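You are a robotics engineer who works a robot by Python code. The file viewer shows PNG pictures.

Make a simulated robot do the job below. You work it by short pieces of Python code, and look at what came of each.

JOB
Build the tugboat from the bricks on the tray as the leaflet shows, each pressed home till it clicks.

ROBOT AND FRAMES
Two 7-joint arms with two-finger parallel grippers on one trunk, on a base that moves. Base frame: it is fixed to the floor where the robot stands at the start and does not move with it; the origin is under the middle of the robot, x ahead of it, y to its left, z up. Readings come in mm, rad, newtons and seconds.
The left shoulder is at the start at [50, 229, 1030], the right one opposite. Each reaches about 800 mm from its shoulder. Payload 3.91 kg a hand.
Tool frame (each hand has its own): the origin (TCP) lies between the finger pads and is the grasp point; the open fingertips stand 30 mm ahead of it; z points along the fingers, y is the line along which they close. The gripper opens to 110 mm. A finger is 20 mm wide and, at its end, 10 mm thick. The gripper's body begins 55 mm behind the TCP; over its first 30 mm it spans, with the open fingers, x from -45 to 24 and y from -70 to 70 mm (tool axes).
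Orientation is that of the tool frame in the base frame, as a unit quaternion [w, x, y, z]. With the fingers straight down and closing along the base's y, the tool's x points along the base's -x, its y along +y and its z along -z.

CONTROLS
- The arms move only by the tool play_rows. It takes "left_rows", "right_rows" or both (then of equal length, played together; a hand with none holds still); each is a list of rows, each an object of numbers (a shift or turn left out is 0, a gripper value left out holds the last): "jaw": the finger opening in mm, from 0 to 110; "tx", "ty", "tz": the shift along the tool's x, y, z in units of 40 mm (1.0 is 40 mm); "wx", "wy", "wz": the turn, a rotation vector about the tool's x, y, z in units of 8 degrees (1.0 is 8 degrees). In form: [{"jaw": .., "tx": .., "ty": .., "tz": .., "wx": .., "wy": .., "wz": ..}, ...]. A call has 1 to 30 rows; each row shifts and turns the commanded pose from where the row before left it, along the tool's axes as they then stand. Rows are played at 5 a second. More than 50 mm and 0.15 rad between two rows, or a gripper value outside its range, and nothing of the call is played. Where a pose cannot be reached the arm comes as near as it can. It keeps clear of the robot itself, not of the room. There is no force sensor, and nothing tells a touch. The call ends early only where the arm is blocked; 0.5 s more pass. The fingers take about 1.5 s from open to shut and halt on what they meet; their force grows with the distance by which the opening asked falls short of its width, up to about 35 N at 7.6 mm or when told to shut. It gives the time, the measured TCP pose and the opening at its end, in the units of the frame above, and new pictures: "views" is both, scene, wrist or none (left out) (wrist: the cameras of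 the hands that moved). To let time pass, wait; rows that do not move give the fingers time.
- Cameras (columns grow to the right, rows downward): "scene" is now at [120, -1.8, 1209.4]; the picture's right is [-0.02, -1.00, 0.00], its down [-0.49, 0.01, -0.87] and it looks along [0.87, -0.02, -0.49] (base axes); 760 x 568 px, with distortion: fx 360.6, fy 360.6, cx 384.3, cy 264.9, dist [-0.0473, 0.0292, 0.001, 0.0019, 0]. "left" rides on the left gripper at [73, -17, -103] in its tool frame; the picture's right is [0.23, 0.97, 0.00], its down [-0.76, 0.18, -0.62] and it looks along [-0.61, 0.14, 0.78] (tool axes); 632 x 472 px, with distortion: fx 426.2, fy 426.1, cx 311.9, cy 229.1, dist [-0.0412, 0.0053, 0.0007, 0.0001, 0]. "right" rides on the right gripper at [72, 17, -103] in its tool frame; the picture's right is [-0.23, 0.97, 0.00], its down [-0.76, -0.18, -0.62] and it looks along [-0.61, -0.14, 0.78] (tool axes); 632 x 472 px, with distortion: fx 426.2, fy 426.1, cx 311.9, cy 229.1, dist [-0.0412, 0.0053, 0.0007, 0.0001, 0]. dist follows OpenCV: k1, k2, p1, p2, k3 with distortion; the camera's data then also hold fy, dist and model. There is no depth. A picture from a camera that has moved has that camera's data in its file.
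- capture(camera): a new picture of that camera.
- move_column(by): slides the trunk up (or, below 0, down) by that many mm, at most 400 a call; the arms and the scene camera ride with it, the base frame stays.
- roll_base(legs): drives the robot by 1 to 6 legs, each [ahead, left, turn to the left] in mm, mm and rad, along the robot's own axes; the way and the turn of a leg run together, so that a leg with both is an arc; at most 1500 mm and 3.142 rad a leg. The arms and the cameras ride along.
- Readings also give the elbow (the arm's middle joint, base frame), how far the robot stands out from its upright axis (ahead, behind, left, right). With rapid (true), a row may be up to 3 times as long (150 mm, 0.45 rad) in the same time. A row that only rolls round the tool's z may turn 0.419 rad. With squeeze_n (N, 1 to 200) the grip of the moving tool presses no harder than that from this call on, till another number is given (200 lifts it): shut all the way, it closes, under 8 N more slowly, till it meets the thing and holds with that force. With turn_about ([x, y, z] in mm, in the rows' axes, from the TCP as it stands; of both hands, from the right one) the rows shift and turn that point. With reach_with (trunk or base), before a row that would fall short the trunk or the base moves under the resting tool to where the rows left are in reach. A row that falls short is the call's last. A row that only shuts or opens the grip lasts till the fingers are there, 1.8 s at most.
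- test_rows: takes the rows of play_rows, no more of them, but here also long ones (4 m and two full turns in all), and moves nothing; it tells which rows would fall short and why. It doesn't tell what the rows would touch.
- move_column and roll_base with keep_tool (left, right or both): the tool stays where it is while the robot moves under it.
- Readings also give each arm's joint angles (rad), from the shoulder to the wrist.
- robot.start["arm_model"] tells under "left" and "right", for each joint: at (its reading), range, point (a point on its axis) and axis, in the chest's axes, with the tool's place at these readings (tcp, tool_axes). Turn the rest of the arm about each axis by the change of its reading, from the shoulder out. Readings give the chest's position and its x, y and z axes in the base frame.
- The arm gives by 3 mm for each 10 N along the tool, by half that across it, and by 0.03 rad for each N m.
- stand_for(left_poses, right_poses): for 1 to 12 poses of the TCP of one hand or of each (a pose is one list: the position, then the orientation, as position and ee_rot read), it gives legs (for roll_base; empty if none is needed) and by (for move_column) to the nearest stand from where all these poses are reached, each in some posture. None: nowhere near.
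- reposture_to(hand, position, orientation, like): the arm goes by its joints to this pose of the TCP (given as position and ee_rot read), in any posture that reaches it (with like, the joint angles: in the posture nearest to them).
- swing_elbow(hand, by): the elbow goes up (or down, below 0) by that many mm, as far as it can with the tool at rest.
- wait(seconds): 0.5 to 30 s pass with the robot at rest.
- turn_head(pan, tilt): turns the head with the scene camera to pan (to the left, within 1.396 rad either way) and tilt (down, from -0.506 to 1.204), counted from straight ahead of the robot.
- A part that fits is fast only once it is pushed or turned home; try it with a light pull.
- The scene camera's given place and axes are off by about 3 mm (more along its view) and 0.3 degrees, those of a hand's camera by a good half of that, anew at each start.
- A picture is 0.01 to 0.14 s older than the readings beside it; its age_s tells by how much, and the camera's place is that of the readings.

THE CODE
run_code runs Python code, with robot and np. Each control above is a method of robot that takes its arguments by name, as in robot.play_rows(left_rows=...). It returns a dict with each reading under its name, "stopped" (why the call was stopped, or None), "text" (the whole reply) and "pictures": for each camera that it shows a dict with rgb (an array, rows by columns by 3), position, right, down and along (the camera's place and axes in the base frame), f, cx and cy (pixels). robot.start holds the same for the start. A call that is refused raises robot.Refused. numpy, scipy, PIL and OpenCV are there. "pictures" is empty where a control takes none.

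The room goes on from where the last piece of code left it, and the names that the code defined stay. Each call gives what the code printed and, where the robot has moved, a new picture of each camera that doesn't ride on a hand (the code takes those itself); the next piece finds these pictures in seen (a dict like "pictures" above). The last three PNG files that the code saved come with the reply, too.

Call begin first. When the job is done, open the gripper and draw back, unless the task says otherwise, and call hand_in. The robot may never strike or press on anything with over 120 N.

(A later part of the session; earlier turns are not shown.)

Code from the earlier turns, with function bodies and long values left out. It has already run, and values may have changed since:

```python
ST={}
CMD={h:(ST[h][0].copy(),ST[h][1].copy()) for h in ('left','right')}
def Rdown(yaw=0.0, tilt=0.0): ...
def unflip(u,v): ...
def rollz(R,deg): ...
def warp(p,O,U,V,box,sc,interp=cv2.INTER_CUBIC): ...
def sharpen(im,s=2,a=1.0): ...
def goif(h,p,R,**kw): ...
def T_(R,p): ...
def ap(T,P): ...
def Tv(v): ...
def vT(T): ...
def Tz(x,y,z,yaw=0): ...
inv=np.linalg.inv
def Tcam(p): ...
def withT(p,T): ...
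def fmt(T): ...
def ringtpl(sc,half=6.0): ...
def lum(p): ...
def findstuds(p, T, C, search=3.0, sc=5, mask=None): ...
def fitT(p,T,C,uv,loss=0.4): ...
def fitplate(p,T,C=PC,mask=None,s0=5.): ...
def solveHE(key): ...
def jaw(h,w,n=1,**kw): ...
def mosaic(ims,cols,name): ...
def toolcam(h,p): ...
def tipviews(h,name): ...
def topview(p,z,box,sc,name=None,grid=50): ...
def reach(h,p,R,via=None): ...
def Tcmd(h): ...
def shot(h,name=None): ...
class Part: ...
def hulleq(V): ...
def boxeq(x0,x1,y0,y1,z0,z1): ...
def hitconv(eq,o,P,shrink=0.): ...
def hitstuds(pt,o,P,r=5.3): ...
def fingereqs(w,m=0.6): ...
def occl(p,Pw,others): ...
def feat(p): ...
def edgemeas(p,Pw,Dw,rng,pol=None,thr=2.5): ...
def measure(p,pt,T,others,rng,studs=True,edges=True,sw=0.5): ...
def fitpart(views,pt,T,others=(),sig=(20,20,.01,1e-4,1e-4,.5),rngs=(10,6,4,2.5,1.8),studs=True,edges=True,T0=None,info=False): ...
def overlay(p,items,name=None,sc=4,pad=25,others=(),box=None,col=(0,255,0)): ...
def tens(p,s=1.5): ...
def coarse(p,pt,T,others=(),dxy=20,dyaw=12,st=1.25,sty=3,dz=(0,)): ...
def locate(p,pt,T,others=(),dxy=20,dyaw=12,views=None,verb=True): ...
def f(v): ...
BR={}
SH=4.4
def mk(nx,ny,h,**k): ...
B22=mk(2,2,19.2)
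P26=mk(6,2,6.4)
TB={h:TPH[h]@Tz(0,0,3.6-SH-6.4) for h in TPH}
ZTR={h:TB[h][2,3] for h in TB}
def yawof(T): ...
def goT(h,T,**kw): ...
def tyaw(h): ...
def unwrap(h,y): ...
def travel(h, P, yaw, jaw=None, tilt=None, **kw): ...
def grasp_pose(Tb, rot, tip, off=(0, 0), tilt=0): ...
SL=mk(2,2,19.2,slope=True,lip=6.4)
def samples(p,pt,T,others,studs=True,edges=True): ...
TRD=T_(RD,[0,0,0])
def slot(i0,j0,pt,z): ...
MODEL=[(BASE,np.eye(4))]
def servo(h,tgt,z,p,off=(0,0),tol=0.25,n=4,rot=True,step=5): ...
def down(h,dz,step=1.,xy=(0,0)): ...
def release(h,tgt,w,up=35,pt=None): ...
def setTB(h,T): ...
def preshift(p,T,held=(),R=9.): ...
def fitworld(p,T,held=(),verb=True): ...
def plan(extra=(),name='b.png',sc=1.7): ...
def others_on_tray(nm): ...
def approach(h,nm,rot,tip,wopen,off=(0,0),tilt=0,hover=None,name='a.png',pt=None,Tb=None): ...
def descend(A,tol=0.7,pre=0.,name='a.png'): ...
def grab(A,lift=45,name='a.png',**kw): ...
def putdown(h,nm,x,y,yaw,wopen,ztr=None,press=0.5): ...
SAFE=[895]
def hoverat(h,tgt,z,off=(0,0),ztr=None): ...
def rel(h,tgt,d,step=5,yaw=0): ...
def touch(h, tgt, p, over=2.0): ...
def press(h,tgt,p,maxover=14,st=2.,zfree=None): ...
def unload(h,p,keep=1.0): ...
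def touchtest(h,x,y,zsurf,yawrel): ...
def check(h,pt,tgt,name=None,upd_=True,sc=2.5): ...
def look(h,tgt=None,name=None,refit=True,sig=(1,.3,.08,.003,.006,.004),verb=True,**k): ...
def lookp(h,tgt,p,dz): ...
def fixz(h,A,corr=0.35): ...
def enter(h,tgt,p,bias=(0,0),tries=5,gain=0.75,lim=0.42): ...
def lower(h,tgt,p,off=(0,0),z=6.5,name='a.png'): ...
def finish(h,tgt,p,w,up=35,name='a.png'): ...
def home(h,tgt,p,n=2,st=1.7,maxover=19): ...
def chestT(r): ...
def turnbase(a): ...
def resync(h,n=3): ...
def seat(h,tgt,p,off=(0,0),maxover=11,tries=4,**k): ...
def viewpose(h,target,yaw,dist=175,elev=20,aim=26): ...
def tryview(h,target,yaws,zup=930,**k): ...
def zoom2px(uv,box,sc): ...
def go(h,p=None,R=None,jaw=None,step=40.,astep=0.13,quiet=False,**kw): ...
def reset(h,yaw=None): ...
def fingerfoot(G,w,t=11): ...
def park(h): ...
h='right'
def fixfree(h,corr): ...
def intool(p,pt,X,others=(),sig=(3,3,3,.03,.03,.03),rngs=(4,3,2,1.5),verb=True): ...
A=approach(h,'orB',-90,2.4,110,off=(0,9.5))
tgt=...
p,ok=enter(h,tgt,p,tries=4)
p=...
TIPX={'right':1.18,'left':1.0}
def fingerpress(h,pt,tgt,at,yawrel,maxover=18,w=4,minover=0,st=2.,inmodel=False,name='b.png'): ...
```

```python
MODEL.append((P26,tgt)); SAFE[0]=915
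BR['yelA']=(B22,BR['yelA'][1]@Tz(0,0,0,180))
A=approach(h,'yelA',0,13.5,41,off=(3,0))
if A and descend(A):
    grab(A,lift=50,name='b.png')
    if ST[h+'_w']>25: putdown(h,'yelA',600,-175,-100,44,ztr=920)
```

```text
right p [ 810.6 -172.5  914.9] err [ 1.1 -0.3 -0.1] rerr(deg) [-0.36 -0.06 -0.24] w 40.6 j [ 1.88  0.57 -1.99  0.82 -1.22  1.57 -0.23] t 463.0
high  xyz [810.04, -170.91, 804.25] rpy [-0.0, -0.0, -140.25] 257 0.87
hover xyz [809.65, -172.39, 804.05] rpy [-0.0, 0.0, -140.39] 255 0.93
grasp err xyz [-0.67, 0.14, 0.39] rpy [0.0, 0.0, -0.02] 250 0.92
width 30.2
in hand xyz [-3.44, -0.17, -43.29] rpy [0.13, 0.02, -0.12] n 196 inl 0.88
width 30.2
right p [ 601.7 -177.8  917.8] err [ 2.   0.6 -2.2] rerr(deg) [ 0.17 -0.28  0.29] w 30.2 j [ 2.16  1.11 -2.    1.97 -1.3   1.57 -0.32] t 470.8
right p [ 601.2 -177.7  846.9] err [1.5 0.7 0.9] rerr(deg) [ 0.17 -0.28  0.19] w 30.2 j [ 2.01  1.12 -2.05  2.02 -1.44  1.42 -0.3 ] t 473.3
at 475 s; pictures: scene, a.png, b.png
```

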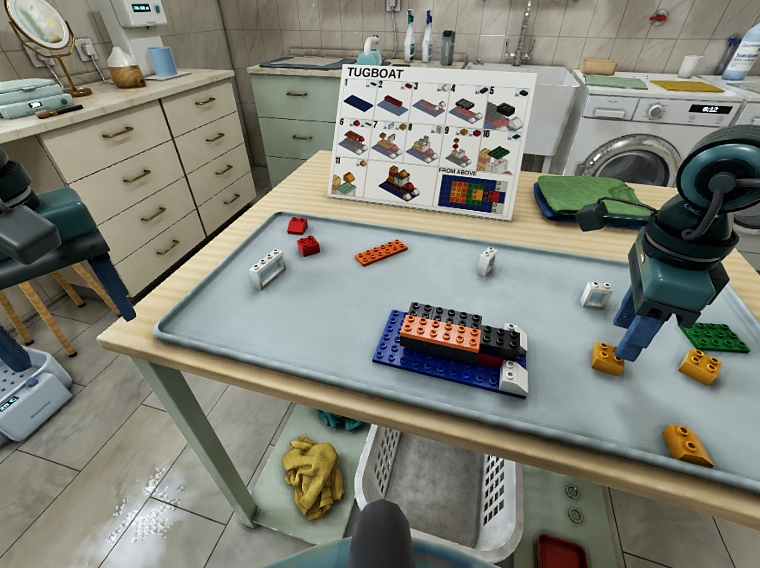

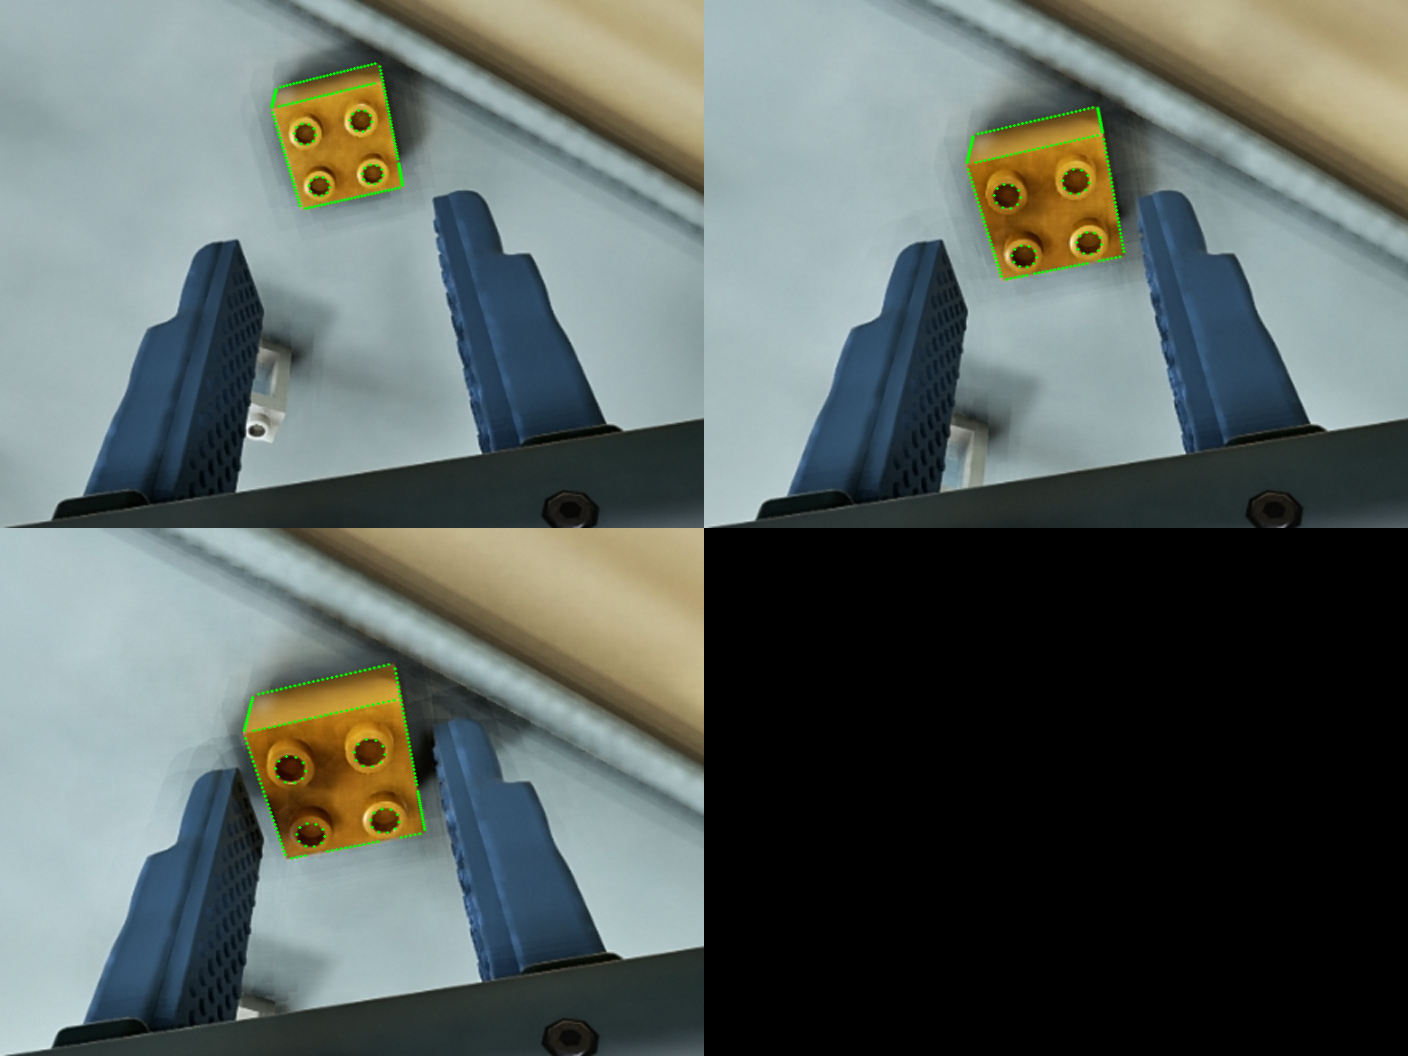

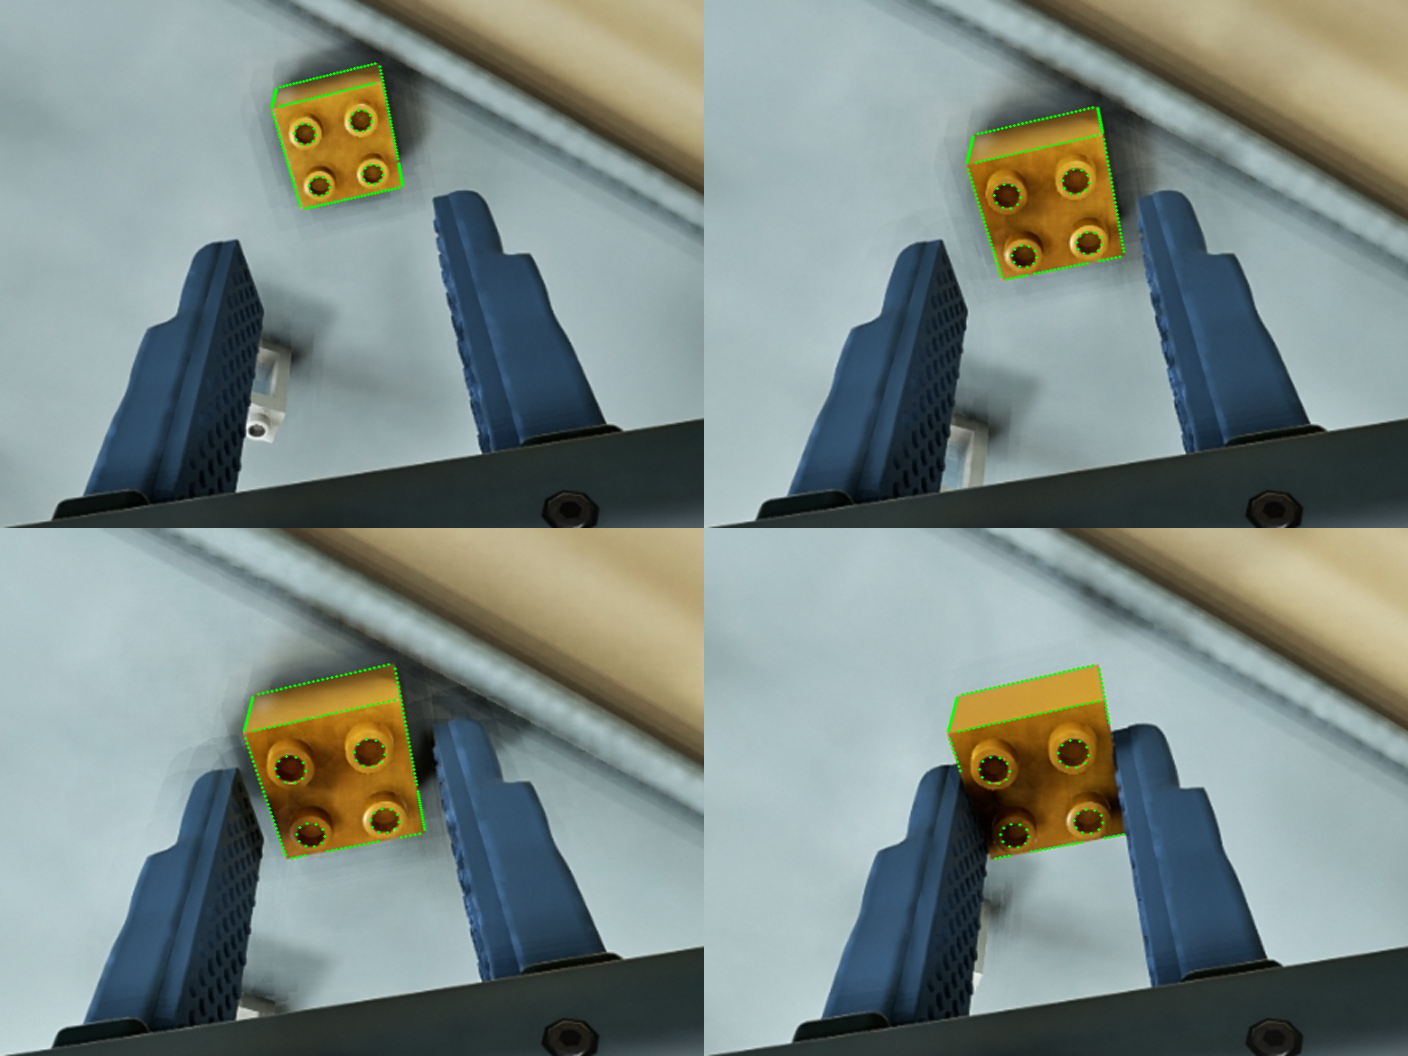

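```python
park('right')
r=turnbase(-0.455)
h='left'
A=approach(h,'orA',90,2.2,110,off=(0,9.5))
if A: print(descend(A,tol=0.55,pre=1.5))
```

```text
right p [ 537.2 -190.8  959.4] err [-1.1  0.7 -0.6] rerr(deg) [-0.18 -0.56  0.07] w 44.4 j [ 2.22  1.24 -1.84  2.17 -1.21  1.74 -1.42] t 478.5
None
left p [524.  217.4 960. ] err [0.1 2.  0. ] rerr(deg) [-0.26  0.01  0.28] w 73.8 j [ 1.78  1.24 -1.33  2.16 -1.26  1.88 -1.37] t 480.3
right p [ 409.  -353.2  958.5] err [-0.7  0.2 -1.5] rerr(deg) [-0.37 -0.35  0.03] w 44.4 j [ 2.22  1.24 -1.84  2.17 -1.21  1.74 -1.42] t 480.3
chest xyz [133.46, 0.25, 1023.0] rpy [-0.01, -0.0, -11.47]
left p [769.7 185.  915.5] err [-0.1  4.1  0.5] rerr(deg) [-0.28  0.23  0.3 ] w 109.7 j [ 1.66  0.66 -1.45  1.04 -1.59  1.76 -1.7 ] t 482.1
high  xyz [762.27, 171.99, 805.3] rpy [0.0, -0.0, -41.52] 398 0.98
hover xyz [760.81, 171.81, 804.31] rpy [0.0, -0.0, -41.58] 583 1.00
grasp err xyz [-0.59, -0.0, -0.78] rpy [0.0, -0.0, 0.03] 570 0.99
grasp err xyz [-0.41, -0.06, -0.91] rpy [0.0, 0.0, 0.1] 570 0.99
grasp err xyz [0.35, -0.54, -0.09] rpy [0.0, 0.0, 0.13] 567 0.98
True
at 486 s; pictures: scene, a.png
```

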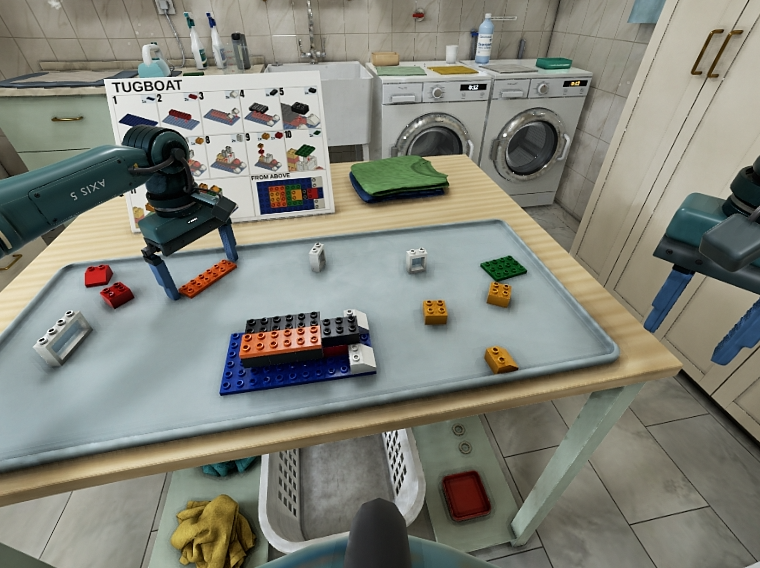

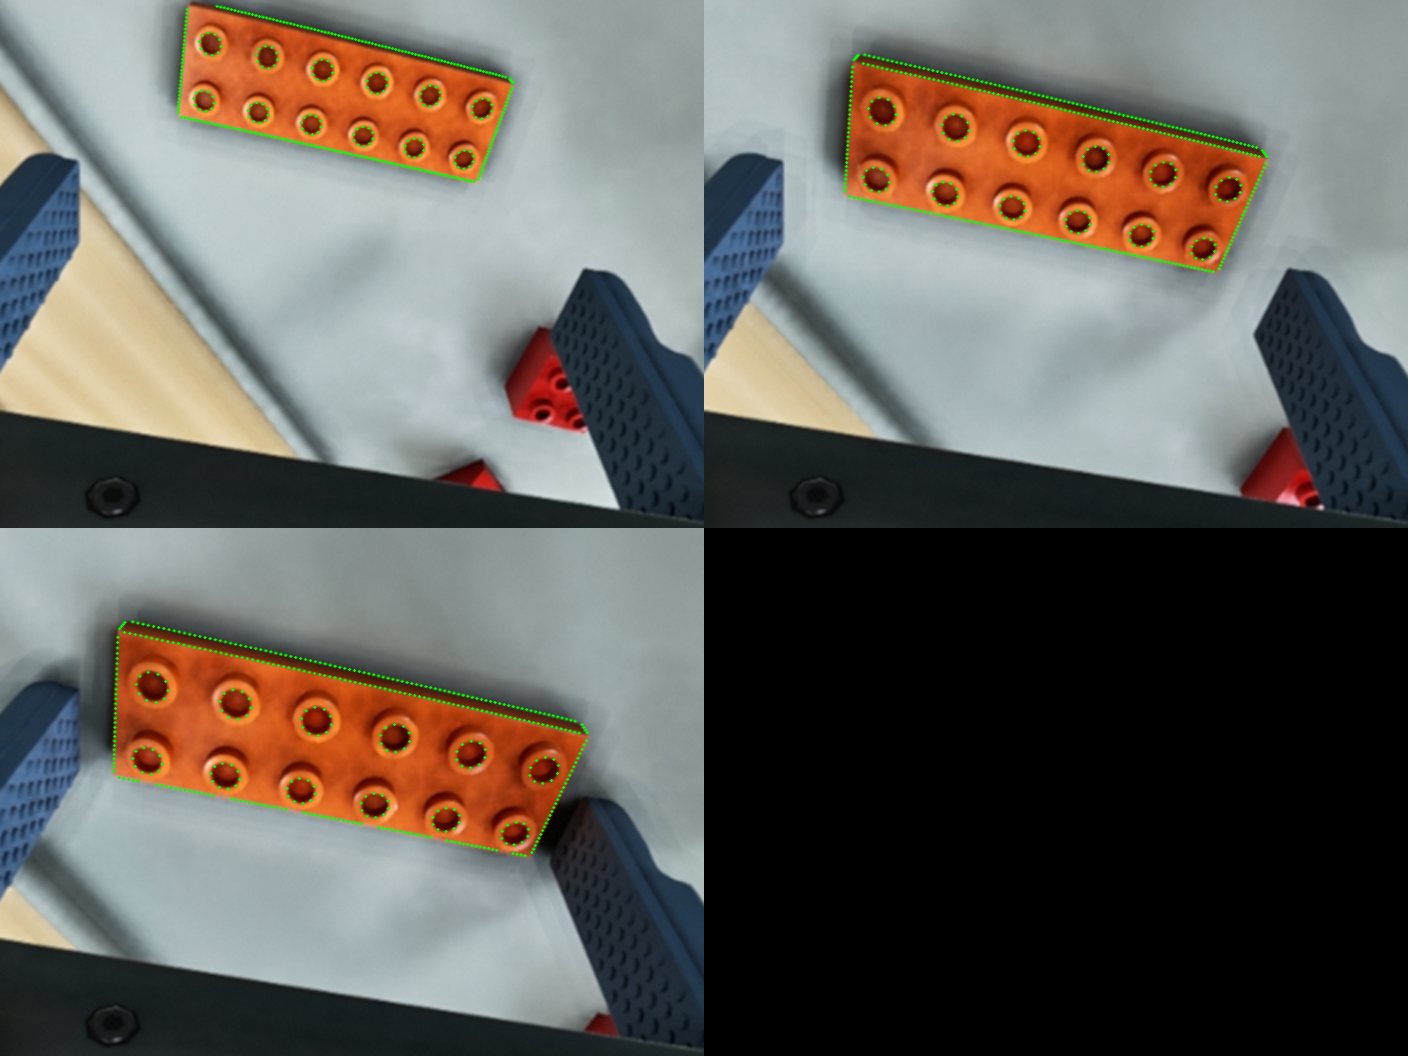

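```python
grab(A,lift=60,name='b.png'); fixfree(h,0.2)
if ST[h+'_w']>90:
    tgt=slot(2,3,P26,44.8)
    p=hoverat(h,tgt,15,off=(0,2.5))
```

```text
width 94.7
in hand xyz [-8.81, 0.12, -32.63] rpy [-0.23, 0.08, -90.13] n 533 inl 0.86
width 94.7
held xyz [-8.91, 0.1, -32.43] rpy [-0.23, 0.08, -90.13]
left p [598.1  40.4 909.6] err [1.7 1.7 1.3] rerr(deg) [-0.1  -0.13  0.23] w 94.7 j [ 1.63  0.63 -1.41  1.78 -1.48  1.75 -1.79] t 492.1
brick vs slot xyz [-0.31, 2.58, 26.94] rpy [0.62, 0.21, 0.56]
world xyz [567.38, 22.94, 804.53] rpy [-0.26, -0.09, -92.08] studs 3 rms 0.02 edges 659 inl 0.86
in hand xyz [-9.0, 0.08, -32.37] rpy [0.18, 0.11, -90.05] n 528 inl 0.98
brick vs slot xyz [-0.19, 2.47, 15.95] rpy [0.45, 0.21, 0.76]
at 493 s; pictures: scene, b.png, a.png
```

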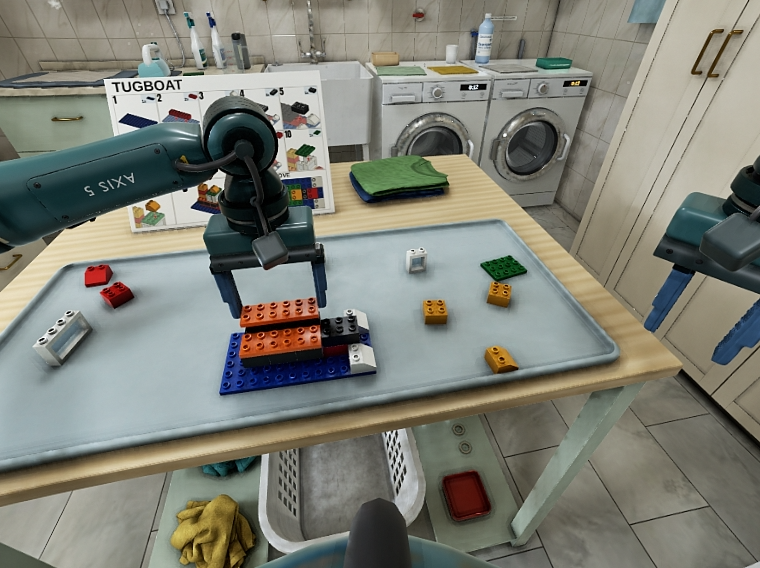

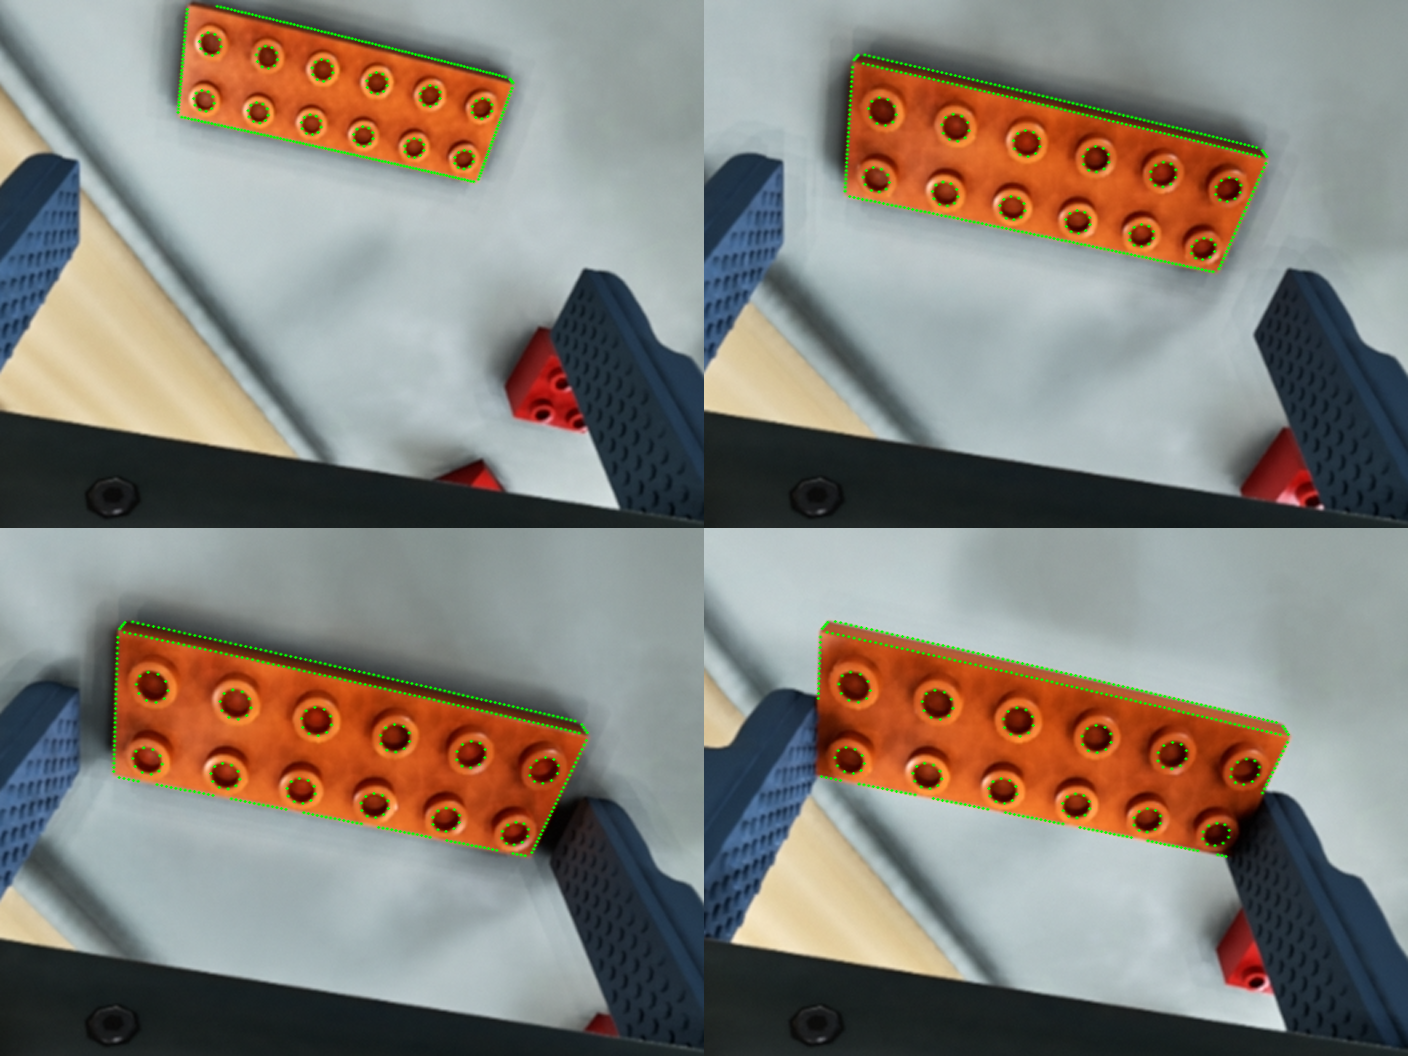

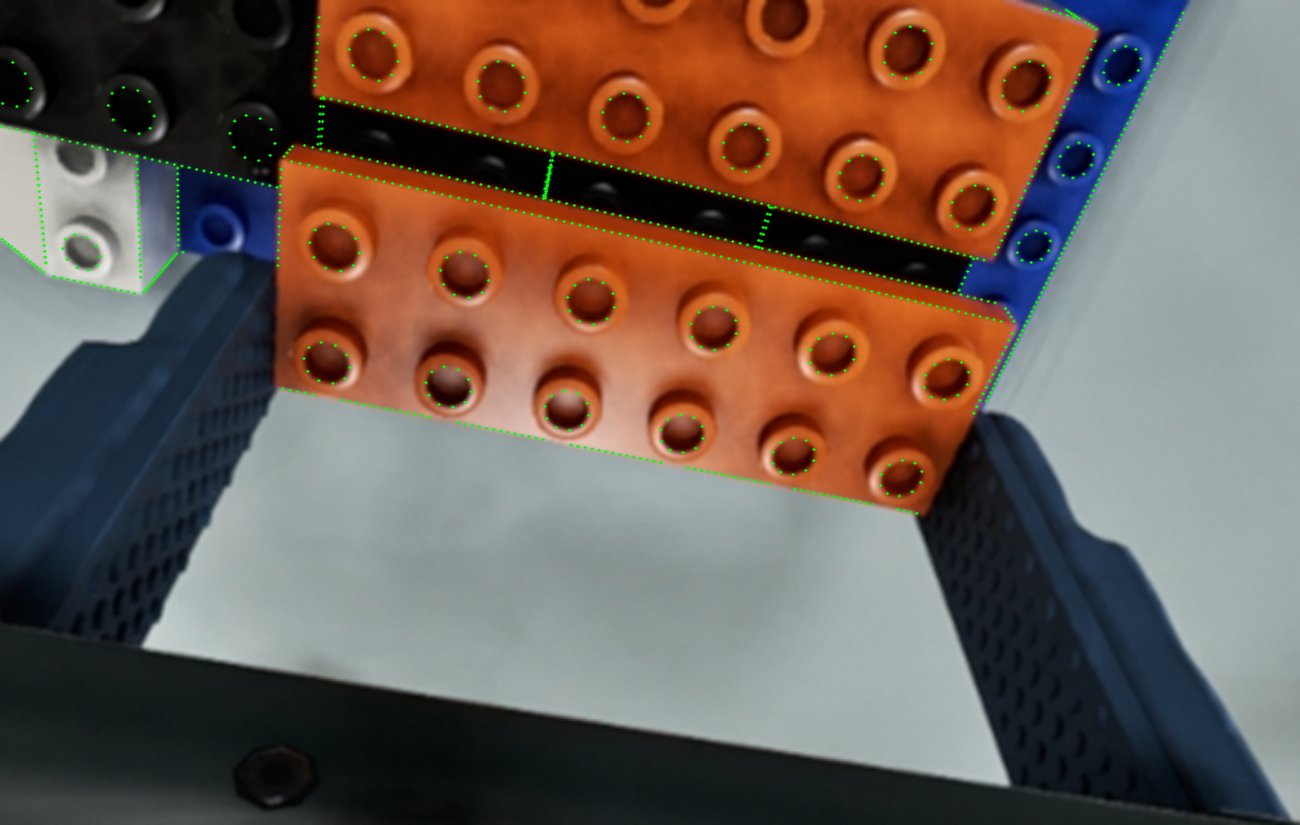

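```python
setTB(h,p['TB']); TB[h][2,3]=p['TB'][2,3]
p=lower(h,tgt,p,off=(0,1.8),z=5.8); p,ok=enter(h,tgt,p,tries=4,bias=(0,0.1))
if ok:
    for k in range(2):
        down(h,1.3); p=lookp(h,tgt,p,1.3); print('     overtravel %.1f'%(TB[h][2,3]-p['TB'][2,3]),'X',fmt(TRD@p['X']))
overlay(p,p['items'],'b.png',sc=2.5,box=(60,0,580,330));
```

```text
world xyz [568.4, 23.5, 804.15] rpy [-0.1, -0.1, -91.79] studs 0 rms 0.00 edges 640 inl 0.93
in hand xyz [-8.97, 0.09, -32.35] rpy [0.44, 0.16, -90.02] n 529 inl 0.95
brick vs slot xyz [0.54, 1.09, 6.14] rpy [0.54, 0.26, -0.27]
brick vs slot xyz [-0.52, 1.28, 6.08] rpy [0.64, 0.22, -0.25]
brick vs slot xyz [0.26, -0.02, 6.16] rpy [0.3, 0.18, -0.26]
 touch: brick vs slot xyz [0.04, 0.16, 3.26] rpy [0.38, 0.16, 0.09]
entered
brick vs slot xyz [0.06, 0.08, 3.35] rpy [0.26, 0.17, 0.09]
     overtravel 2.3 X xyz [-9.11, 0.07, -32.14] rpy [0.19, 0.13, -90.04]
brick vs slot xyz [0.05, 0.08, 3.3] rpy [0.31, 0.11, 0.1]
     overtravel 3.6 X xyz [-9.12, 0.07, -32.13] rpy [0.18, 0.14, -90.04]
at 498 s; pictures: scene, a.png, b.png
```

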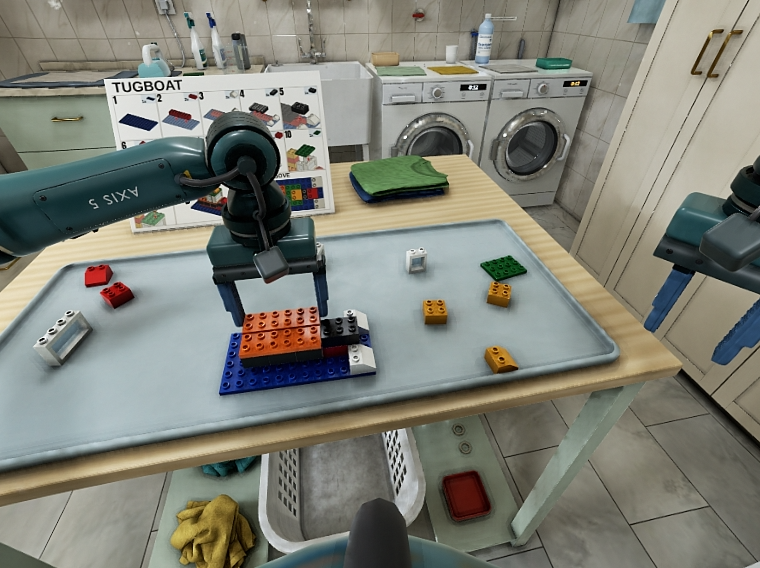

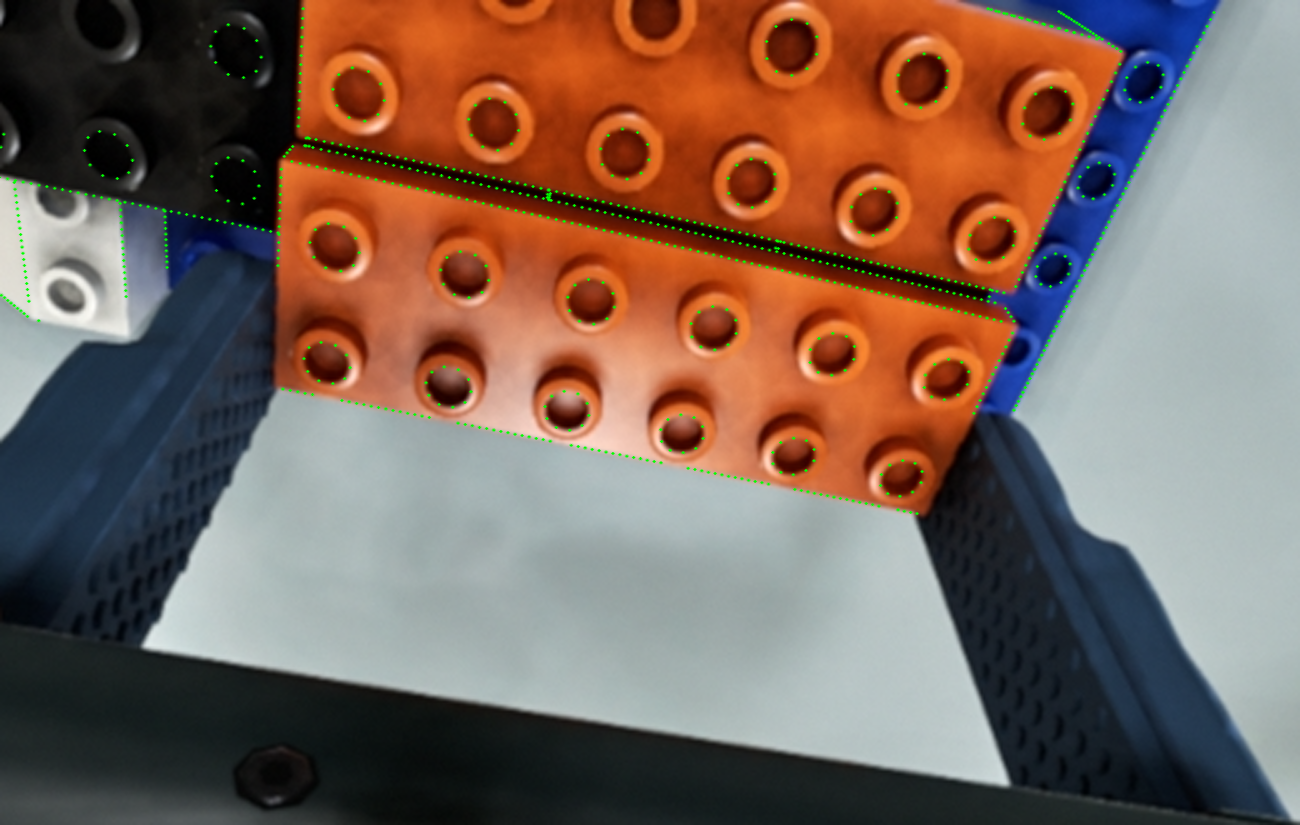

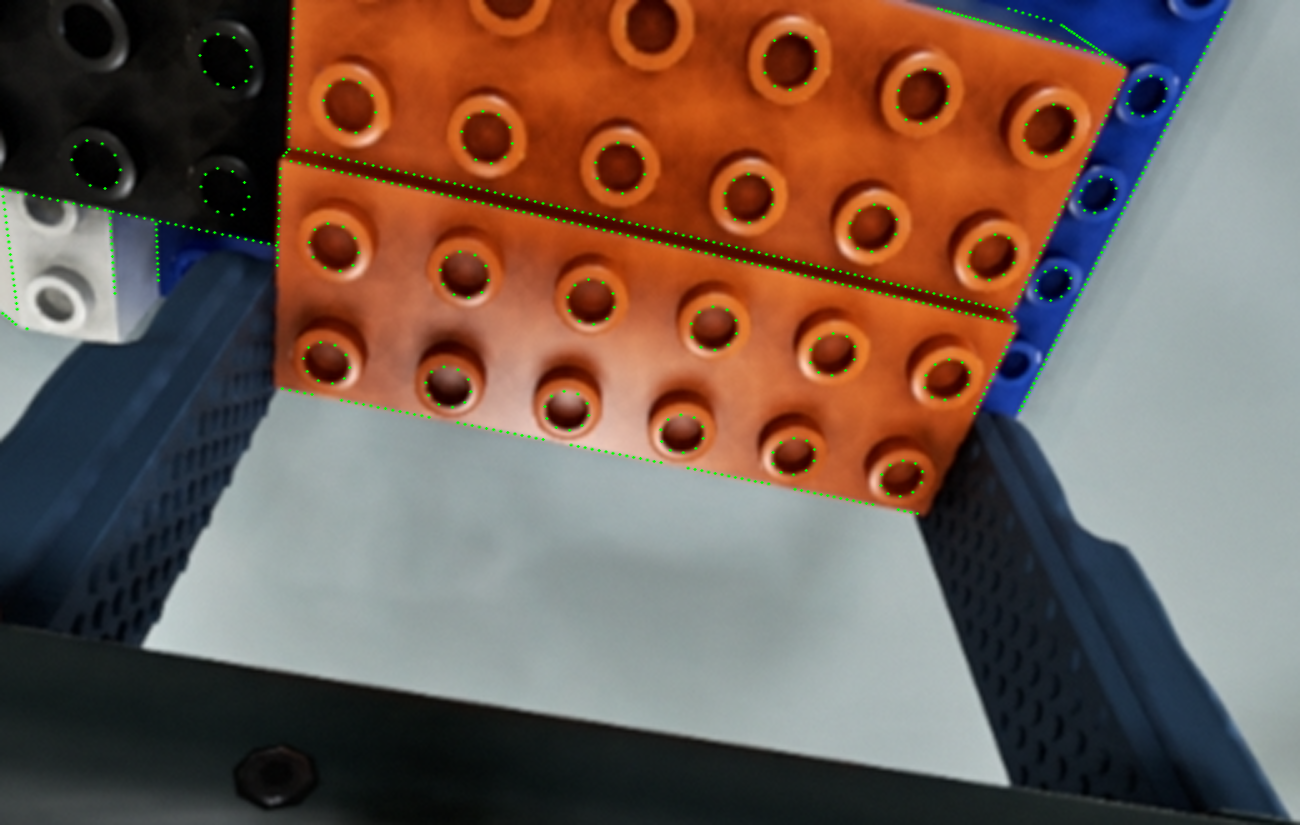

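```python
setTB(h,p['TB']); unload(h,p,0.8); release(h,tgt,108,up=20); TB[h][2,3]=ZTR[h]
gap=fingerpress(h,P26,tgt,(-16,14.5),90,maxover=19)
if gap<0.7:
    MODEL.append((P26,tgt))
    go(h,CMD[h][0]+[0,0,30],step=10,quiet=True)
    A=approach(h,'rslope',180,8.5,44,off=(-1,0))
```

```text
tip xy -15.7 14.3  gap 9.56  overtravel 0.0
tip xy -16.9 14.8  gap 3.33  overtravel -0.2
tip xy -16.6 14.8  gap 3.10  overtravel 1.6
tip xy -16.6 14.8  gap 3.06  overtravel 3.5
tip xy -16.6 14.7  gap 3.01  overtravel 5.4
tip xy -16.6 14.7  gap 2.93  overtravel 7.3
tip xy -16.6 14.7  gap 2.79  overtravel 9.2
tip xy -16.6 14.7  gap 2.73  overtravel 11.1
tip xy -16.6 14.7  gap 2.63  overtravel 13.0
tip xy -16.6 14.7  gap 2.46  overtravel 14.8
tip xy -16.6 14.7  gap 2.25  overtravel 16.6
tip xy -16.6 14.7  gap -0.22  overtravel 16.1
tip xy -16.6 14.8  gap -0.23  overtravel 18.1
left p [796.9 360.6 915.2] err [-3.3  0.6  0.2] rerr(deg) [-0.19  0.43 -0.11] w 44.3 j [ 1.7   0.75 -1.5   0.61 -1.64  1.74 -3.02] t 517.9
high  xyz [799.82, 358.46, 805.3] rpy [0.0, 0.0, -175.86] 222 0.86
hover xyz [798.6, 357.0, 804.33] rpy [0.0, 0.0, -175.92] 219 0.96
at 520 s; pictures: scene, b.png, a.png
```

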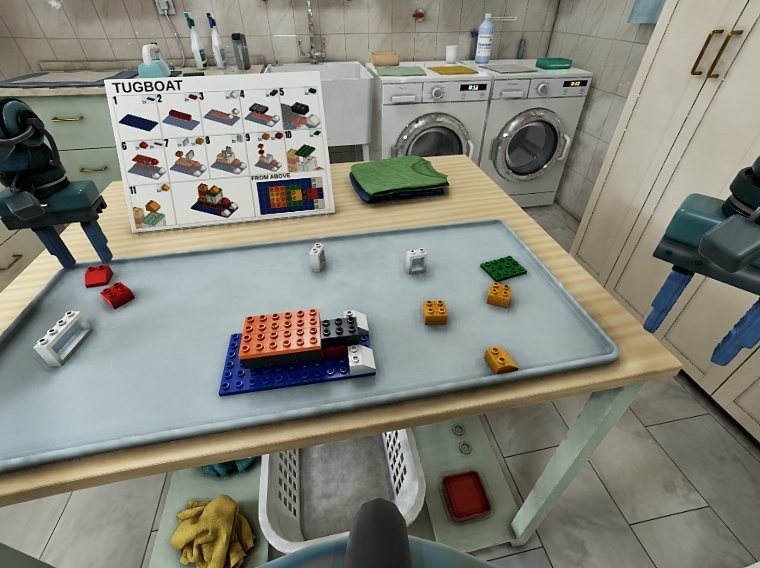

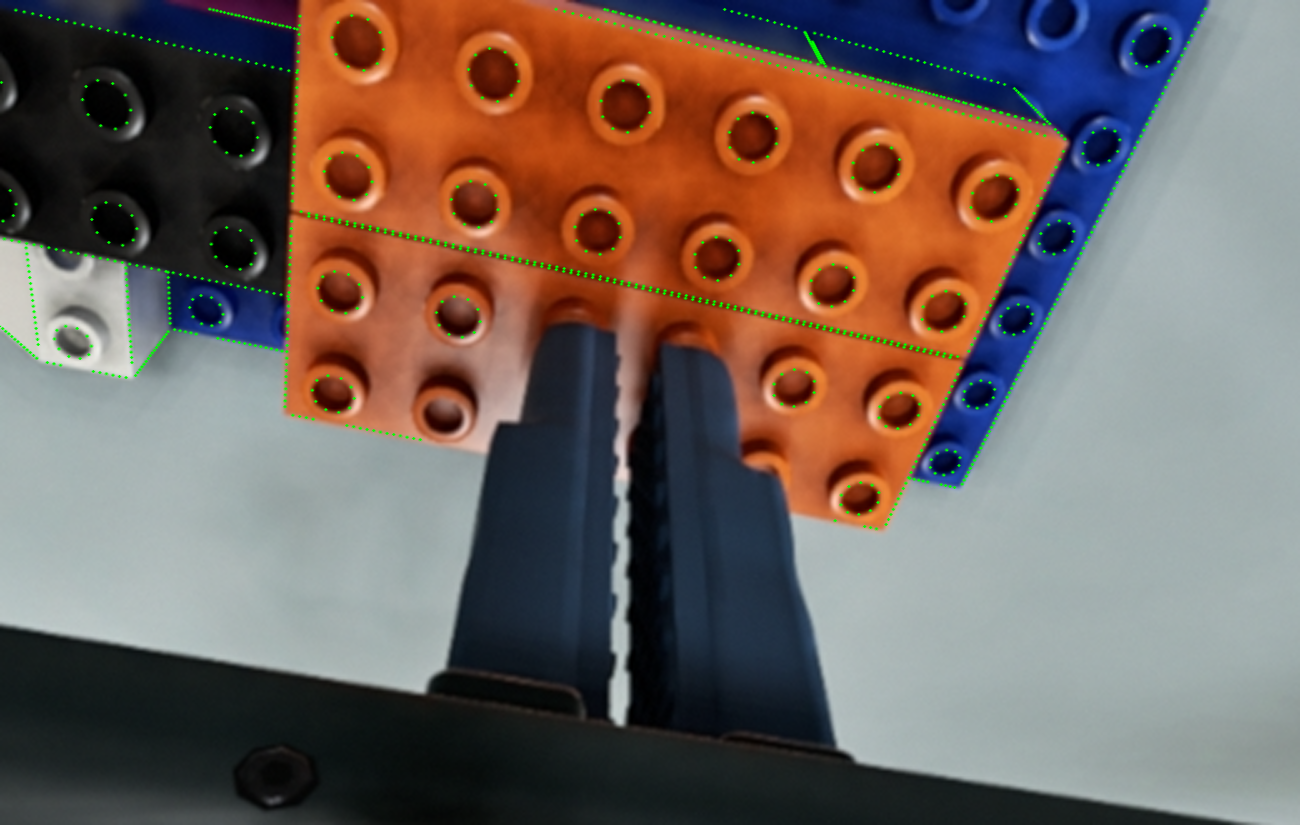

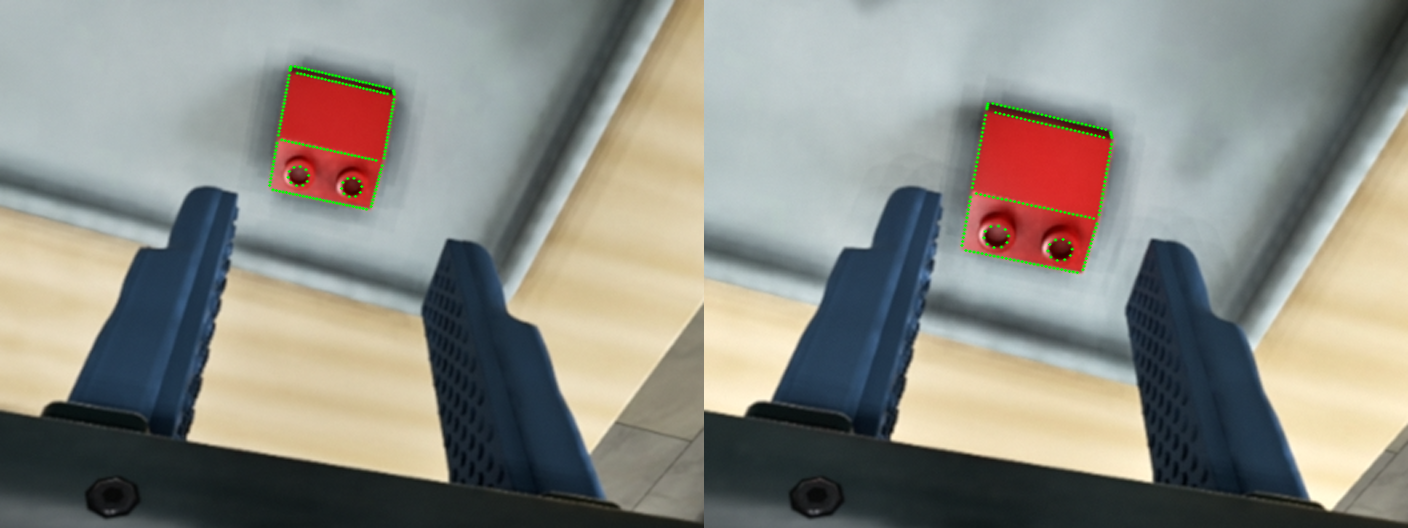

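```python
A['rot']=182; A['off']=(-2,0)
if descend(A):
    grab(A,lift=60,name='b.png'); fixfree(h,0.2)
    if ST[h+'_w']>25:
        tgt=slot(9,2,SL,44.8)
        p=hoverat(h,tgt,14)
```

```text
grasp err xyz [-0.64, -0.12, -0.72] rpy [0.0, -0.0, -0.07] 225 0.95
grasp err xyz [-0.55, -0.18, -0.86] rpy [0.0, 0.0, -0.01] 225 0.96
grasp err xyz [0.4, 0.32, 0.1] rpy [0.0, 0.0, -0.05] 225 0.92
width 30.4
in hand xyz [-1.08, 0.15, -38.55] rpy [0.03, -0.1, -179.96] n 166 inl 0.89
width 30.4
held xyz [-1.19, 0.12, -38.35] rpy [0.03, -0.1, -179.96]
left p [566.  -36.7 916.9] err [0.7 2.5 2.6] rerr(deg) [ 0.02 -0.16  0.03] w 30.4 j [ 1.72  0.41 -1.49  1.72 -1.41  1.69 -0.08] t 528.7
brick vs slot xyz [-0.04, -1.97, 28.76] rpy [0.22, 0.05, -0.05]
world xyz [568.63, 22.52, 801.64] rpy [-0.25, -0.39, -91.79] studs 3 rms 0.09 edges 714 inl 0.84
in hand xyz [-1.34, 0.22, -38.32] rpy [0.03, -0.46, -180.0] n 155 inl 0.86
brick vs slot xyz [0.45, -0.16, 17.26] rpy [0.28, -0.07, -0.32]
at 530 s; pictures: scene, b.png, a.png
```

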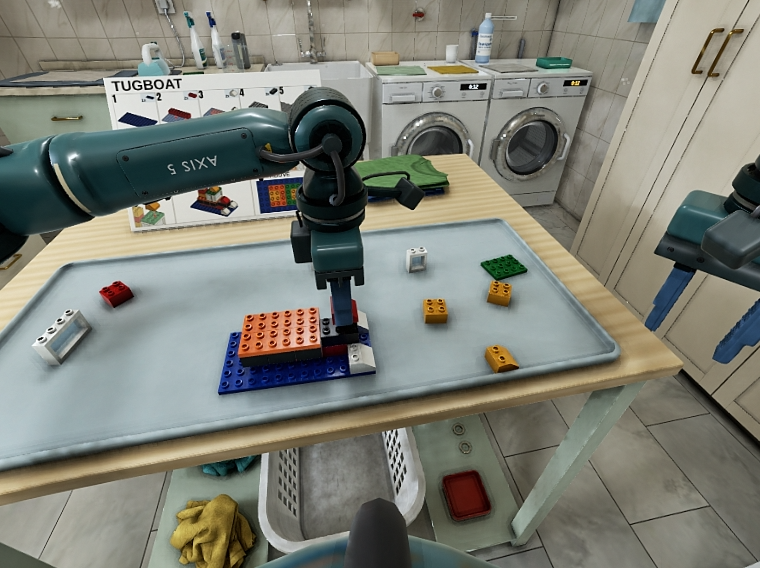

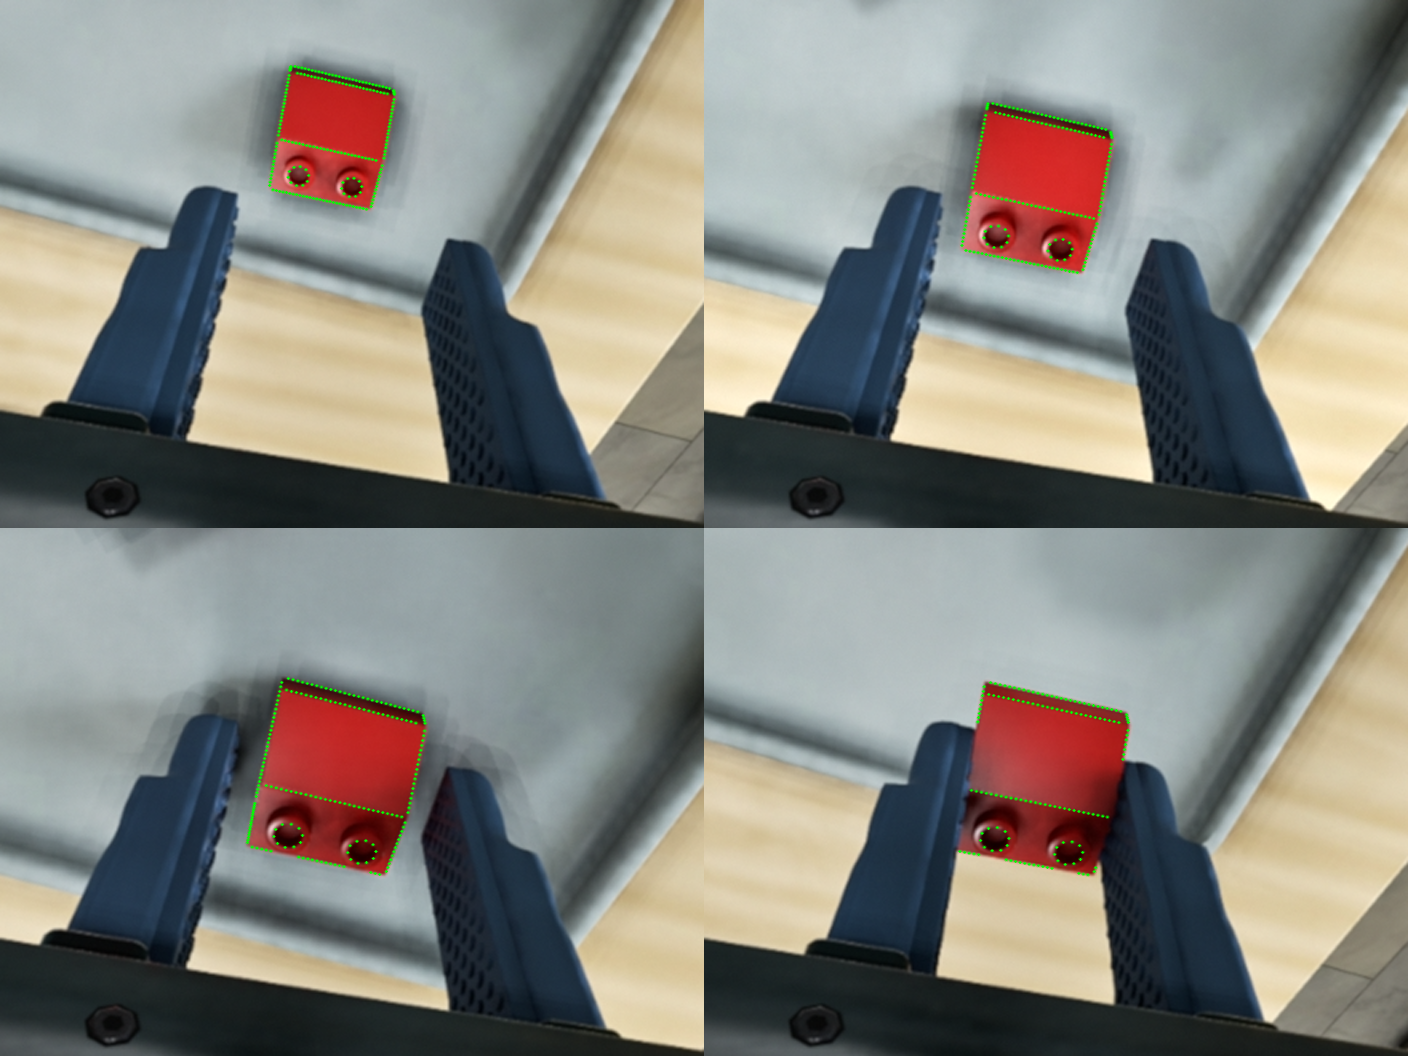

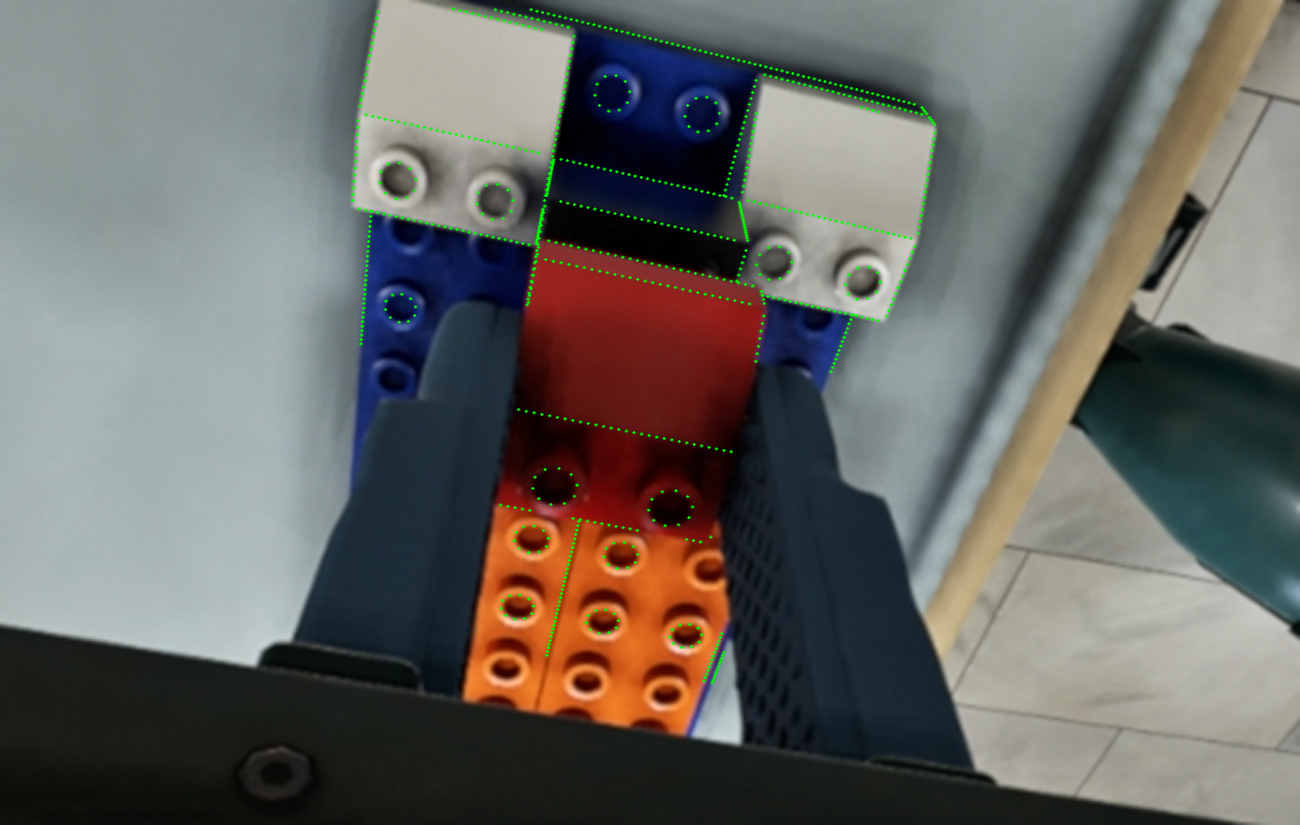

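```python
p,ok=seat(h,tgt,p,maxover=9)
if ok: p=finish(h,tgt,p,42,name='c.png')
```

```text
world xyz [567.55, 21.54, 802.34] rpy [-0.11, -0.42, -92.02] studs 3 rms 0.09 edges 723 inl 0.90
in hand xyz [-1.39, 0.19, -38.28] rpy [0.06, -0.68, -179.96] n 159 inl 0.91
brick vs slot xyz [-1.03, 1.53, 5.82] rpy [0.17, -0.26, 0.28]
brick vs slot xyz [0.78, 0.05, 5.7] rpy [0.3, -0.34, 0.2]
brick vs slot xyz [-0.2, 0.4, 5.78] rpy [0.24, -0.33, 0.25]
 touch: brick vs slot xyz [-0.43, -0.22, 2.51] rpy [0.33, -0.4, 0.31]
entered
brick vs slot xyz [-0.42, -0.16, 2.7] rpy [0.38, 0.49, 0.07]
     overtravel 1.9 X xyz [-1.44, 0.05, -37.68] rpy [0.06, 0.19, -179.95]
brick vs slot xyz [-0.37, -0.16, 2.6] rpy [0.43, 0.41, 0.04]
     overtravel 3.7 X xyz [-1.44, 0.05, -37.68] rpy [0.06, 0.14, -179.95]
brick vs slot xyz [-0.37, -0.14, 2.23] rpy [0.49, 0.43, 0.05]
     overtravel 5.3 X xyz [-1.44, 0.05, -37.65] rpy [0.06, 0.23, -179.96]
brick vs slot xyz [-0.36, -0.2, -0.13] rpy [0.45, 1.28, 0.0]
     overtravel 5.0 X xyz [-1.34, 0.13, -37.46] rpy [0.03, 0.8, -179.97]
down True
brick vs slot xyz [-0.48, -0.2, -0.51] rpy [0.54, 0.95, 0.02]
     overtravel 6.0 X xyz [-1.34, 0.12, -37.46] rpy [0.03, 0.76, -179.97]
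brick vs slot xyz [-0.49, -0.19, -0.53] rpy [0.52, 1.04, 0.01]
     overtravel 7.7 X xyz [-1.33, 0.13, -37.44] rpy [0.02, 0.85, -179.98]
world xyz [567.88, 21.63, 804.54] rpy [-0.02, -0.06, -92.18] studs 2 rms 0.04 edges 1034 inl 0.87
placed vs slot xyz [0.0, 0.01, 0.27] rpy [-0.73, 0.35, 0.09] n 224 inl 0.88
at 540 s; pictures: scene, a.png, b.png, c.png
```

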